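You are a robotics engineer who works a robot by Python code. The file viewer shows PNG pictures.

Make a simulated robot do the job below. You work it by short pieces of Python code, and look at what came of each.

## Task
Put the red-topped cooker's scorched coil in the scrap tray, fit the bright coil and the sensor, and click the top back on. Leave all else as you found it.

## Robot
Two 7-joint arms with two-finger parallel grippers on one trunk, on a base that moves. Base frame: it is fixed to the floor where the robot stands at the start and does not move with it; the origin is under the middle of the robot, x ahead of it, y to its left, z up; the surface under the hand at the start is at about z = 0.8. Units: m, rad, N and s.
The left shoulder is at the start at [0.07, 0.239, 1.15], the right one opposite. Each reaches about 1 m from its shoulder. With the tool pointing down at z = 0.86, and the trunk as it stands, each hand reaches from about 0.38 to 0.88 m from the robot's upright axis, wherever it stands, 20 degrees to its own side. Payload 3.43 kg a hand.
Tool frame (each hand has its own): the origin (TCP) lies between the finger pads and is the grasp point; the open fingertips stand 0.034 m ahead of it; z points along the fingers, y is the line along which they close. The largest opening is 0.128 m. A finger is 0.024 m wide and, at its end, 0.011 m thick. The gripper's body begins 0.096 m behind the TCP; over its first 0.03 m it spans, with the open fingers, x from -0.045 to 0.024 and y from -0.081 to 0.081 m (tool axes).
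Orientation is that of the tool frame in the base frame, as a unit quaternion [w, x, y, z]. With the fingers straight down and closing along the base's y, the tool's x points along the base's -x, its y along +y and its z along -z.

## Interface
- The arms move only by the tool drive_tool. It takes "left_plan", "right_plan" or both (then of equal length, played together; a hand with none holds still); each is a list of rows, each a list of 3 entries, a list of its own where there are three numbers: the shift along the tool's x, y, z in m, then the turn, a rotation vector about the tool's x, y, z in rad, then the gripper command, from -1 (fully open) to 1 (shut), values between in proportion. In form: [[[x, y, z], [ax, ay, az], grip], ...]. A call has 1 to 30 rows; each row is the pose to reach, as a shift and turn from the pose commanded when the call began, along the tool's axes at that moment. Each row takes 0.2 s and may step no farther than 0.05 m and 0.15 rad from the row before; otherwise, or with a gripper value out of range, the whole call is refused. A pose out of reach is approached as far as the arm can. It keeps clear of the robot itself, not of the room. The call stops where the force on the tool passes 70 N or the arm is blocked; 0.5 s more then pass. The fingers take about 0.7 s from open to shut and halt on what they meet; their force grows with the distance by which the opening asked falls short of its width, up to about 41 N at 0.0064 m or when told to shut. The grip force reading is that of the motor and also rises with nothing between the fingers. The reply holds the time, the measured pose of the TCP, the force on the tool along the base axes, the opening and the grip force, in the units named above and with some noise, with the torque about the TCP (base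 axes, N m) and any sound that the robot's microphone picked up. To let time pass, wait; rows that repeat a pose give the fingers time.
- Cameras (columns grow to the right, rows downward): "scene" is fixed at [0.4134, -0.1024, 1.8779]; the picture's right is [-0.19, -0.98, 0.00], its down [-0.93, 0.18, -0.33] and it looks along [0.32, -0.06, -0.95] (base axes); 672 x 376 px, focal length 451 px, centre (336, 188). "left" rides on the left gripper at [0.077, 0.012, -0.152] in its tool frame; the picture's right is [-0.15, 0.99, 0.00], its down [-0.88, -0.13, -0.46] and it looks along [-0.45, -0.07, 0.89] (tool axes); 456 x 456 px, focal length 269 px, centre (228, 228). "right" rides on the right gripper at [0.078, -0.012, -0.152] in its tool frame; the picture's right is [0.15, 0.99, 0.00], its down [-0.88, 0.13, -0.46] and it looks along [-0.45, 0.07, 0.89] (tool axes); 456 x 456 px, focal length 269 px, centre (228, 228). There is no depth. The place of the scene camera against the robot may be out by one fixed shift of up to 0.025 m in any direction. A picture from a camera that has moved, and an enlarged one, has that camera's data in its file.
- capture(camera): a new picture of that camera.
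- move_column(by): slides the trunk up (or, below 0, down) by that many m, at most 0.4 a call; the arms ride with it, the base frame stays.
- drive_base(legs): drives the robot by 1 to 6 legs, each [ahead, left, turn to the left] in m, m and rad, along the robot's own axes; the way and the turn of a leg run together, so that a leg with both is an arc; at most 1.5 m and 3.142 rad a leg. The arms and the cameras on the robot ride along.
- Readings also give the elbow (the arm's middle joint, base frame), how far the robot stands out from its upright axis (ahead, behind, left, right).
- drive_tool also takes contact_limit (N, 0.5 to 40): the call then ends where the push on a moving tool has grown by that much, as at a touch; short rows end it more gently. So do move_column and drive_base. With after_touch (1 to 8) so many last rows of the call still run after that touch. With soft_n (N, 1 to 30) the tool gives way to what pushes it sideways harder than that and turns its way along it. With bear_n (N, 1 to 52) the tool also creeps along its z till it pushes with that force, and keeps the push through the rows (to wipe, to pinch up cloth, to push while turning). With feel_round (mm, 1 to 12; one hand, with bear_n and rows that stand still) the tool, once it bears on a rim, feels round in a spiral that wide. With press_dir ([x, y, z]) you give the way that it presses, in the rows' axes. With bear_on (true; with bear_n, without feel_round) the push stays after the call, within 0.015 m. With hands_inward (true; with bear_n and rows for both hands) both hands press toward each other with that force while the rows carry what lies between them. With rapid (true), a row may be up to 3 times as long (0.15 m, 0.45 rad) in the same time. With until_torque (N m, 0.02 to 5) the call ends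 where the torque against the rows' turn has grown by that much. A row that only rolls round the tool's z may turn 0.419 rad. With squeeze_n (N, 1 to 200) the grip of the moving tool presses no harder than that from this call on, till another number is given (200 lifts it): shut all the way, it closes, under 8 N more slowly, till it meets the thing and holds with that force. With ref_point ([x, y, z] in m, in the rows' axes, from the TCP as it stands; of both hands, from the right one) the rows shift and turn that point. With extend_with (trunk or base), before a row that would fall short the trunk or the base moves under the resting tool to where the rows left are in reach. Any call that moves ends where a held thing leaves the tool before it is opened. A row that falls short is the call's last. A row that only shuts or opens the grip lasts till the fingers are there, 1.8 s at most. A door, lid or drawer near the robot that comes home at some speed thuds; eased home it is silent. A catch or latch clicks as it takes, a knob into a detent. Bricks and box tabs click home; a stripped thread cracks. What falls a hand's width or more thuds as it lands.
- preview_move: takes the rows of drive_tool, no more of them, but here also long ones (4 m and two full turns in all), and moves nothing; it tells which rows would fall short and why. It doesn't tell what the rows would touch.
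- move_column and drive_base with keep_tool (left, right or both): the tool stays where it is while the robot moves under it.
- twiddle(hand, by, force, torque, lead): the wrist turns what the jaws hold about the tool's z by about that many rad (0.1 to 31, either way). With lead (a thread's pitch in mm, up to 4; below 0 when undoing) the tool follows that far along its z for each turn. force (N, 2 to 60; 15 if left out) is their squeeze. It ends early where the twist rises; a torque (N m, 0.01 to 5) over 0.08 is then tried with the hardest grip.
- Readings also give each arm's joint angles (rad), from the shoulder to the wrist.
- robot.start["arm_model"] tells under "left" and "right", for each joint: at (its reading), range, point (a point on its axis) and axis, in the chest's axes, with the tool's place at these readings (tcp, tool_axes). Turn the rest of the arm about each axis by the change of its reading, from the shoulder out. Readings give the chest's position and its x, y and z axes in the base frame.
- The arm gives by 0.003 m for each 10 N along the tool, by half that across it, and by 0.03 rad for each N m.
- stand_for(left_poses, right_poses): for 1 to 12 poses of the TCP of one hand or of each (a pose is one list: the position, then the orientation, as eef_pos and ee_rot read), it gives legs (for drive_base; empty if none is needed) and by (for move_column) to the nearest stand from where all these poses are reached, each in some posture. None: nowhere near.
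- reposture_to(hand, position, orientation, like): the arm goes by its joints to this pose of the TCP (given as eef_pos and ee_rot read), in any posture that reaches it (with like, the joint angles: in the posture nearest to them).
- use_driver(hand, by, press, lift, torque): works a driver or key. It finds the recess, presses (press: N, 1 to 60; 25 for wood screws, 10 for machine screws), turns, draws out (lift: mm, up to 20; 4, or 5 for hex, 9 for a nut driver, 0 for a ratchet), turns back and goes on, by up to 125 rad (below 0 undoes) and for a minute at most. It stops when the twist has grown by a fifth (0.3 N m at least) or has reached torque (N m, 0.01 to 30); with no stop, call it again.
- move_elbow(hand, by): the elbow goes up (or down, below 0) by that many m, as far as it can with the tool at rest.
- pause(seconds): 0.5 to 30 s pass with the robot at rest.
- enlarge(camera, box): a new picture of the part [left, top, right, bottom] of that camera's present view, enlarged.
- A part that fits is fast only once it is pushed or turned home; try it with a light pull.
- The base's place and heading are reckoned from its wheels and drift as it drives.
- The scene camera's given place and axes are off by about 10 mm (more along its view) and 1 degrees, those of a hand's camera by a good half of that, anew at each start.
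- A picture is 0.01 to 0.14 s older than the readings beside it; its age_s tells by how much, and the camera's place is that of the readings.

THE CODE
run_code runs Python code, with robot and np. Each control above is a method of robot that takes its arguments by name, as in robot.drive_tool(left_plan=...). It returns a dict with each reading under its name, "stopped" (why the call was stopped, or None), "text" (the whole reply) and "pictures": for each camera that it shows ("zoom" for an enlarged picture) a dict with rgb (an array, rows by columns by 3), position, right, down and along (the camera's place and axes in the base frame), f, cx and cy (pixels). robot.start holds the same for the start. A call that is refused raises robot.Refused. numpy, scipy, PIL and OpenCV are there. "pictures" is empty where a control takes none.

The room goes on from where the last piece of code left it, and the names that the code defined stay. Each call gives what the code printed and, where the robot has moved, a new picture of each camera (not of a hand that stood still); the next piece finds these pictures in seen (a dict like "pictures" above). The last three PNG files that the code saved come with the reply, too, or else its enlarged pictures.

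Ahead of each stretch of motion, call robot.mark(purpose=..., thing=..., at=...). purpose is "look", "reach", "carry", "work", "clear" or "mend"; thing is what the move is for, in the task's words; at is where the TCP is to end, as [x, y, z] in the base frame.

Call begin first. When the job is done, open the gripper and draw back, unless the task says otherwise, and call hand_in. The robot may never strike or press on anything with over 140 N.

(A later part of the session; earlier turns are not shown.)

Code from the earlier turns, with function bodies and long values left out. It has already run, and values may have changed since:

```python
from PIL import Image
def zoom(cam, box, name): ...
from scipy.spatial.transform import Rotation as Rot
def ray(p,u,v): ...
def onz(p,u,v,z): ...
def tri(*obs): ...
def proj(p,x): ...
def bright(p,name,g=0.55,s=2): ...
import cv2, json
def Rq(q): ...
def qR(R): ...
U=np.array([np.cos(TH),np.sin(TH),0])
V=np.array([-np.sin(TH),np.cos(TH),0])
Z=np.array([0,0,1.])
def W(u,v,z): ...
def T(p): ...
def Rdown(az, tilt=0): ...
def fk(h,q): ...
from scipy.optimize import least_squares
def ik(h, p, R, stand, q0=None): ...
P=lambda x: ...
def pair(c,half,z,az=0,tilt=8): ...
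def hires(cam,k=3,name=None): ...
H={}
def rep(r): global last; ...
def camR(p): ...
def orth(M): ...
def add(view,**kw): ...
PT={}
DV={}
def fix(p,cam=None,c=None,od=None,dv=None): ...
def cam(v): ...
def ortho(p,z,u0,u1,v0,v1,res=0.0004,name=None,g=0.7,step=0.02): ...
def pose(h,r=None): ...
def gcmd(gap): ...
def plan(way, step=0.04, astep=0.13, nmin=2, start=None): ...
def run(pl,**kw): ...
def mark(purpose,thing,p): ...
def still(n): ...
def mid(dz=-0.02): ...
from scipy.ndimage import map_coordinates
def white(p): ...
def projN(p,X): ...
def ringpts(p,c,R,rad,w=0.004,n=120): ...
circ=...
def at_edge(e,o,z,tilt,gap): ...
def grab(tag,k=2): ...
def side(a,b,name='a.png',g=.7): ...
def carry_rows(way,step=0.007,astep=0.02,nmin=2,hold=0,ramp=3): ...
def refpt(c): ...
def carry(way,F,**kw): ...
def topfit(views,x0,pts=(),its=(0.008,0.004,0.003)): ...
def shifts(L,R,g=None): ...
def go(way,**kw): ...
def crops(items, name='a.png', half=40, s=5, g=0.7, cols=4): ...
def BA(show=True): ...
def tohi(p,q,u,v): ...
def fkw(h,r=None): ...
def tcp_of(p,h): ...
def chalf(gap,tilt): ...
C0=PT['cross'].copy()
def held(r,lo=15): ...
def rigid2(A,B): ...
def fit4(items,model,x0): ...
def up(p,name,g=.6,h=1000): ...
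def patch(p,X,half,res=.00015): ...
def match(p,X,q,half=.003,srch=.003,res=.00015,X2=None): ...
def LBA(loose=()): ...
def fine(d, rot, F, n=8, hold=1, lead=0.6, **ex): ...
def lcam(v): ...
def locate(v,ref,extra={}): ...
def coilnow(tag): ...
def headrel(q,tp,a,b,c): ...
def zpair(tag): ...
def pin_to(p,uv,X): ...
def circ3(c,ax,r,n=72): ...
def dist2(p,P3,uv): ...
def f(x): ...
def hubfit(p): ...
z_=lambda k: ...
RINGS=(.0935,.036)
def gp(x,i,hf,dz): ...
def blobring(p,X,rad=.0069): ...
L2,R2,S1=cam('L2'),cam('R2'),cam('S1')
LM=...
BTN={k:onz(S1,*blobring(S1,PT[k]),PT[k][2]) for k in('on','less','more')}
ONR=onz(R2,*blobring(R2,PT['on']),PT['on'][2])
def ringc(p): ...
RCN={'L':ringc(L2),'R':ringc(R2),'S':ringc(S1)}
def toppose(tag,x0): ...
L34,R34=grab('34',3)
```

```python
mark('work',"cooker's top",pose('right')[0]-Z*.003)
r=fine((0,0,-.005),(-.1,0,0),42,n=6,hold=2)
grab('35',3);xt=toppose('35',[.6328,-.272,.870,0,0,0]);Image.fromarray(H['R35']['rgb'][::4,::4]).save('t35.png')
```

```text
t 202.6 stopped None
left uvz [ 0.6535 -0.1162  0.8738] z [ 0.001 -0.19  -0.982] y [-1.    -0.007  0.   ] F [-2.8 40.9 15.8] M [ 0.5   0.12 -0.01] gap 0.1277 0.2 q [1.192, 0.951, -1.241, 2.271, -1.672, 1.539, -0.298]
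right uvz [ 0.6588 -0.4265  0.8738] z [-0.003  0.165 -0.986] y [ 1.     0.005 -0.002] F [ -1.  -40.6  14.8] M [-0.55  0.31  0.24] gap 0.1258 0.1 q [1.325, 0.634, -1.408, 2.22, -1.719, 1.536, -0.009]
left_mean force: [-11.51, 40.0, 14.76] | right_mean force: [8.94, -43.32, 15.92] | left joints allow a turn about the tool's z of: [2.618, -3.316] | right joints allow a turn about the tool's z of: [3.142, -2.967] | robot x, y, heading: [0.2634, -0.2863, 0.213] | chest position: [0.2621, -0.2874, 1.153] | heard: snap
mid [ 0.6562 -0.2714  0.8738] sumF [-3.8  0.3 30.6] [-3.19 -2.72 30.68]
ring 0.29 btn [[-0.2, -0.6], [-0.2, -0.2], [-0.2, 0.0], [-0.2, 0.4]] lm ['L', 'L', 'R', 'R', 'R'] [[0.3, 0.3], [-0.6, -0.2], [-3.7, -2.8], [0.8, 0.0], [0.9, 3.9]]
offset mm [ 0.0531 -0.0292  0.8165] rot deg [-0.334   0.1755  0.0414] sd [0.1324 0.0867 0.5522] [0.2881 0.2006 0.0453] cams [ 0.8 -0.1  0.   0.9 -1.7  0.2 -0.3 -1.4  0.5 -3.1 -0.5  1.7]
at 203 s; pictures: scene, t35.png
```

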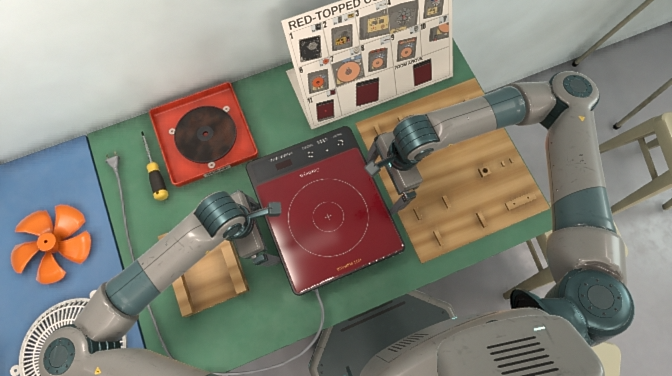

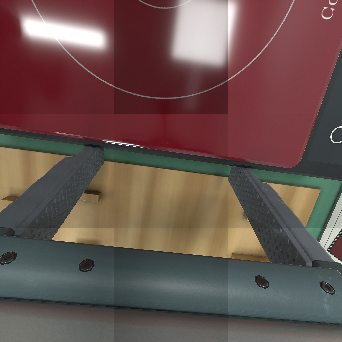

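```python
Fz=lambda r:r['left_mean force'][2]+r['right_mean force'][2]
r=fine((0,0,.0058),(0,0,0),32,n=5,hold=3)
f1=Fz(r);k=(30.7-f1)/5.8;print(f1,k)
if f1>-8.5 and 'heard' not in r['text']:
    r=fine((0,0,min(.002,(f1+9.5)/k/1000)),(0,0,0),32,n=2,hold=4)
```

```text
t 204.3 stopped None
left uvz [ 0.6536 -0.1161  0.8738] z [ 0.001 -0.192 -0.981] y [-1.    -0.007  0.001] F [-3.3 30.5  0.2] M [0.62 0.01 0.07] gap 0.1277 0.3 q [1.192, 0.953, -1.239, 2.276, -1.672, 1.539, -0.295]
right uvz [ 0.6589 -0.4267  0.8738] z [-0.002  0.166 -0.986] y [ 1.     0.004 -0.001] F [ -1.8 -32.8   0.4] M [-0.63  0.03  0.21] gap 0.1258 0.1 q [1.326, 0.634, -1.408, 2.227, -1.719, 1.538, -0.003]
left_mean force: [-9.46, 29.41, 0.09] | right_mean force: [5.62, -31.47, 0.88] | left joints allow a turn about the tool's z of: [2.618, -3.316] | right joints allow a turn about the tool's z of: [2.967, -2.967] | robot x, y, heading: [0.2634, -0.2863, 0.213] | chest position: [0.2635, -0.2856, 1.1523]
mid [ 0.6562 -0.2714  0.8738] sumF [-5.1 -2.3  0.6] [-4.18 -1.23  0.97]
0.97 5.125862068965517
t 205.7 stopped None
left uvz [ 0.6536 -0.1162  0.8739] z [ 0.001 -0.187 -0.982] y [-1.    -0.005 -0.   ] F [-1.9 31.3 -4.1] M [ 0.67 -0.07  0.1 ] gap 0.1277 0.3 q [1.194, 0.951, -1.241, 2.279, -1.674, 1.545, -0.29]
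right uvz [ 0.6588 -0.4265  0.8739] z [-0.002  0.16  -0.987] y [ 1.     0.002 -0.002] F [ -1.6 -33.7  -3. ] M [-0.64  0.04  0.21] gap 0.1258 0.2 q [1.328, 0.632, -1.408, 2.229, -1.719, 1.541, 0.002]
left_mean force: [-8.62, 29.36, -4.61] | right_mean force: [4.93, -32.51, -3.54] | left joints allow a turn about the tool's z of: [2.618, -3.316] | right joints allow a turn about the tool's z of: [2.967, -2.967] | robot x, y, heading: [0.2634, -0.2862, 0.213] | chest position: [0.2635, -0.2857, 1.1521]
mid [ 0.6562 -0.2714  0.8739] sumF [-3.6 -2.4 -7.1] [-4.26 -2.33 -8.15]
at 206 s; pictures: scene
```

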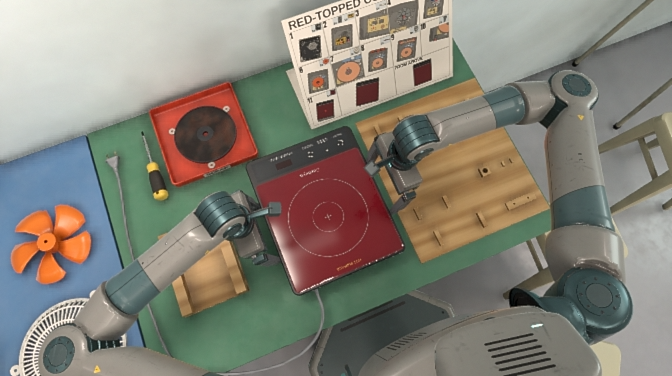

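```python
r=fine((0,0,.0006),(0,0,0),32,n=1,hold=4)
```

```text
t 206.9 stopped None
left uvz [ 0.6538 -0.1161  0.8739] z [ 0.001 -0.184 -0.983] y [-1.    -0.005 -0.   ] F [-0.6 32.7 -6.6] M [ 0.71 -0.08  0.06] gap 0.1277 0.1 q [1.196, 0.949, -1.241, 2.279, -1.674, 1.546, -0.29]
right uvz [ 0.6588 -0.4264  0.8739] z [-0.002  0.16  -0.987] y [ 1.    -0.001 -0.002] F [ -2.7 -32.9  -3.3] M [-0.68  0.04  0.18] gap 0.1258 0.3 q [1.328, 0.632, -1.408, 2.229, -1.719, 1.541, 0.002]
left_mean force: [-7.91, 29.9, -6.75] | right_mean force: [4.48, -32.36, -3.16] | left joints allow a turn about the tool's z of: [2.618, -3.316] | right joints allow a turn about the tool's z of: [2.967, -2.967] | robot x, y, heading: [0.2634, -0.2862, 0.213] | chest position: [0.2637, -0.2856, 1.1521]
mid [ 0.6563 -0.2713  0.8739] sumF [-3.3 -0.2 -9.9] [-3.86 -1.71 -9.91]
at 207 s; pictures: scene
```

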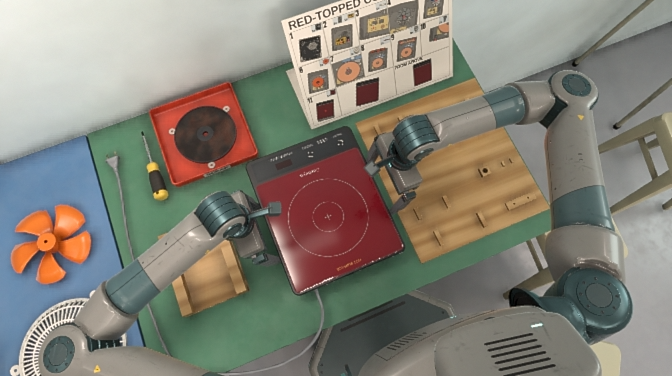

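```python
mark('clear',"cooker's top",pose('right')[0]+W(0,-.055,.11))
seq=[(.001,-.0022),(.005,-.0026),(.011,-.0026),(.019,-.002),(.029,.003),(.04,.02),(.051,.05),(.06,.08),(.065,.102),(.067,.11)]
r=run(shifts([V*a+Z*b for a,b in seq],[-V*a+Z*b for a,b in seq]))
L36,R36=grab('36',3);Sf=hires('scene',2,'final.png');Sf=fix(Sf,dv=DV['S1'])
print('ring shift mm',T(ringc(Sf)-RCN['S'])*1000,[T(onz(Sf,*blobring(Sf,PT[k]),PT[k][2])-BTN[k])*1000 for k in BTN])
g=lambda p:cv2.cvtColor(p['rgb'],cv2.COLOR_RGB2GRAY)
Image.fromarray(np.dstack([g(H['S0']),g(Sf),g(Sf)])).save('diff.png')
```

```text
t 210.1 stopped None
left uvz [ 0.6553 -0.0568  0.9853] z [ 0.002 -0.218 -0.976] y [-1.     0.005 -0.003] F [-0.8 -0.7 -0.1] M [-0.01  0.02  0.03] gap 0.1277 0.2 q [1.351, 1.086, -1.086, 2.238, -1.381, 1.66, -0.422]
right uvz [ 0.6563 -0.4816  0.9852] z [ 0.003  0.198 -0.98 ] y [1.    0.003 0.004] F [ 0.2 -1.1 -0.6] M [ 0.01 -0.03 -0.02] gap 0.1258 0.0 q [1.497, 0.784, -1.262, 2.267, -1.435, 1.604, -0.079]
left joints allow a turn about the tool's z of: [2.618, -3.316] | right joints allow a turn about the tool's z of: [3.142, -2.967] | robot x, y, heading: [0.2634, -0.2863, 0.213] | chest position: [0.2632, -0.2858, 1.152]
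ring shift mm [ 0.428  -0.0435  0.    ] [array([ 0.4599, -0.1009,  0.    ]), array([ 0.4492, -0.0769,  0.    ]), array([ 0.3981, -0.0507,  0.    ])]
at 210 s; pictures: scene, right, left, final.png, diff.png
```

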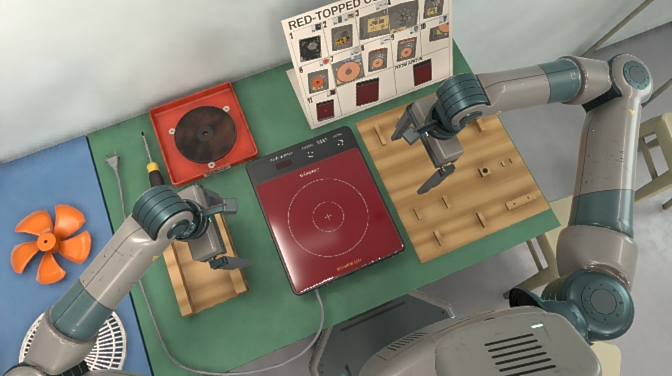

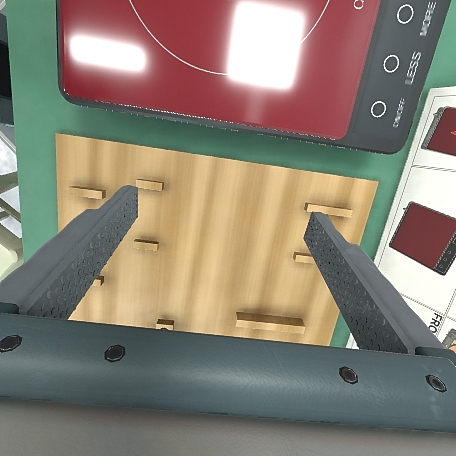

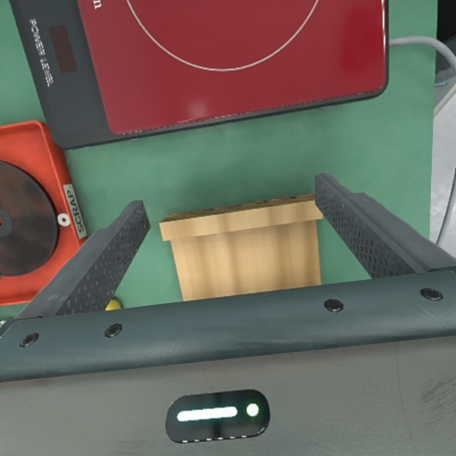

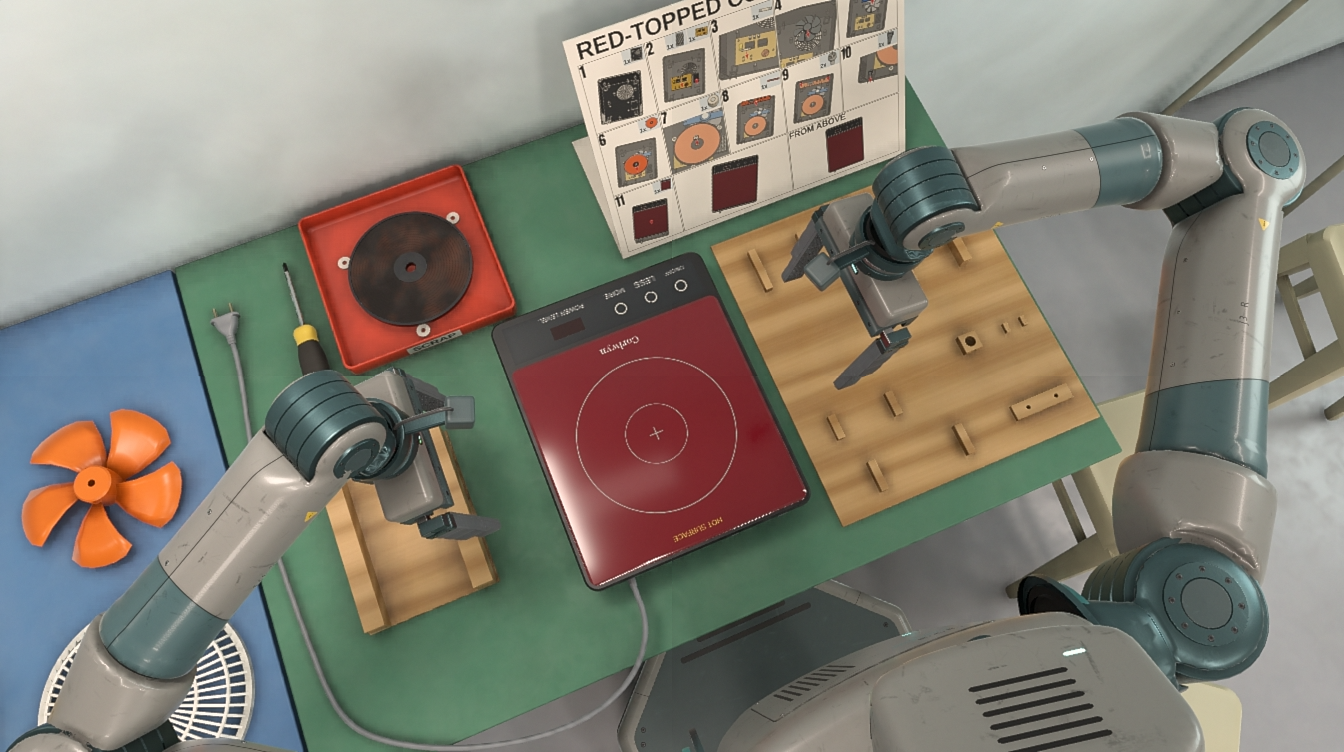

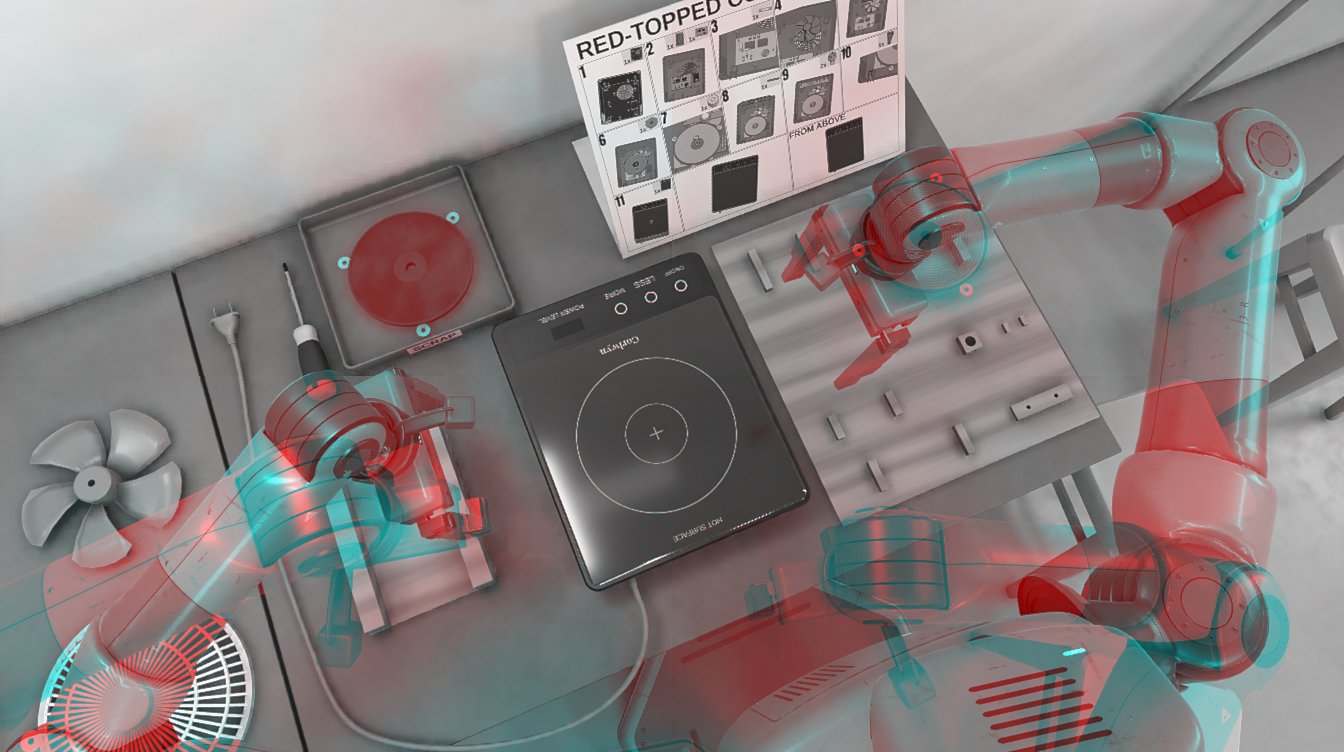

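Request:
hand_in()

```text
Handed in.
```

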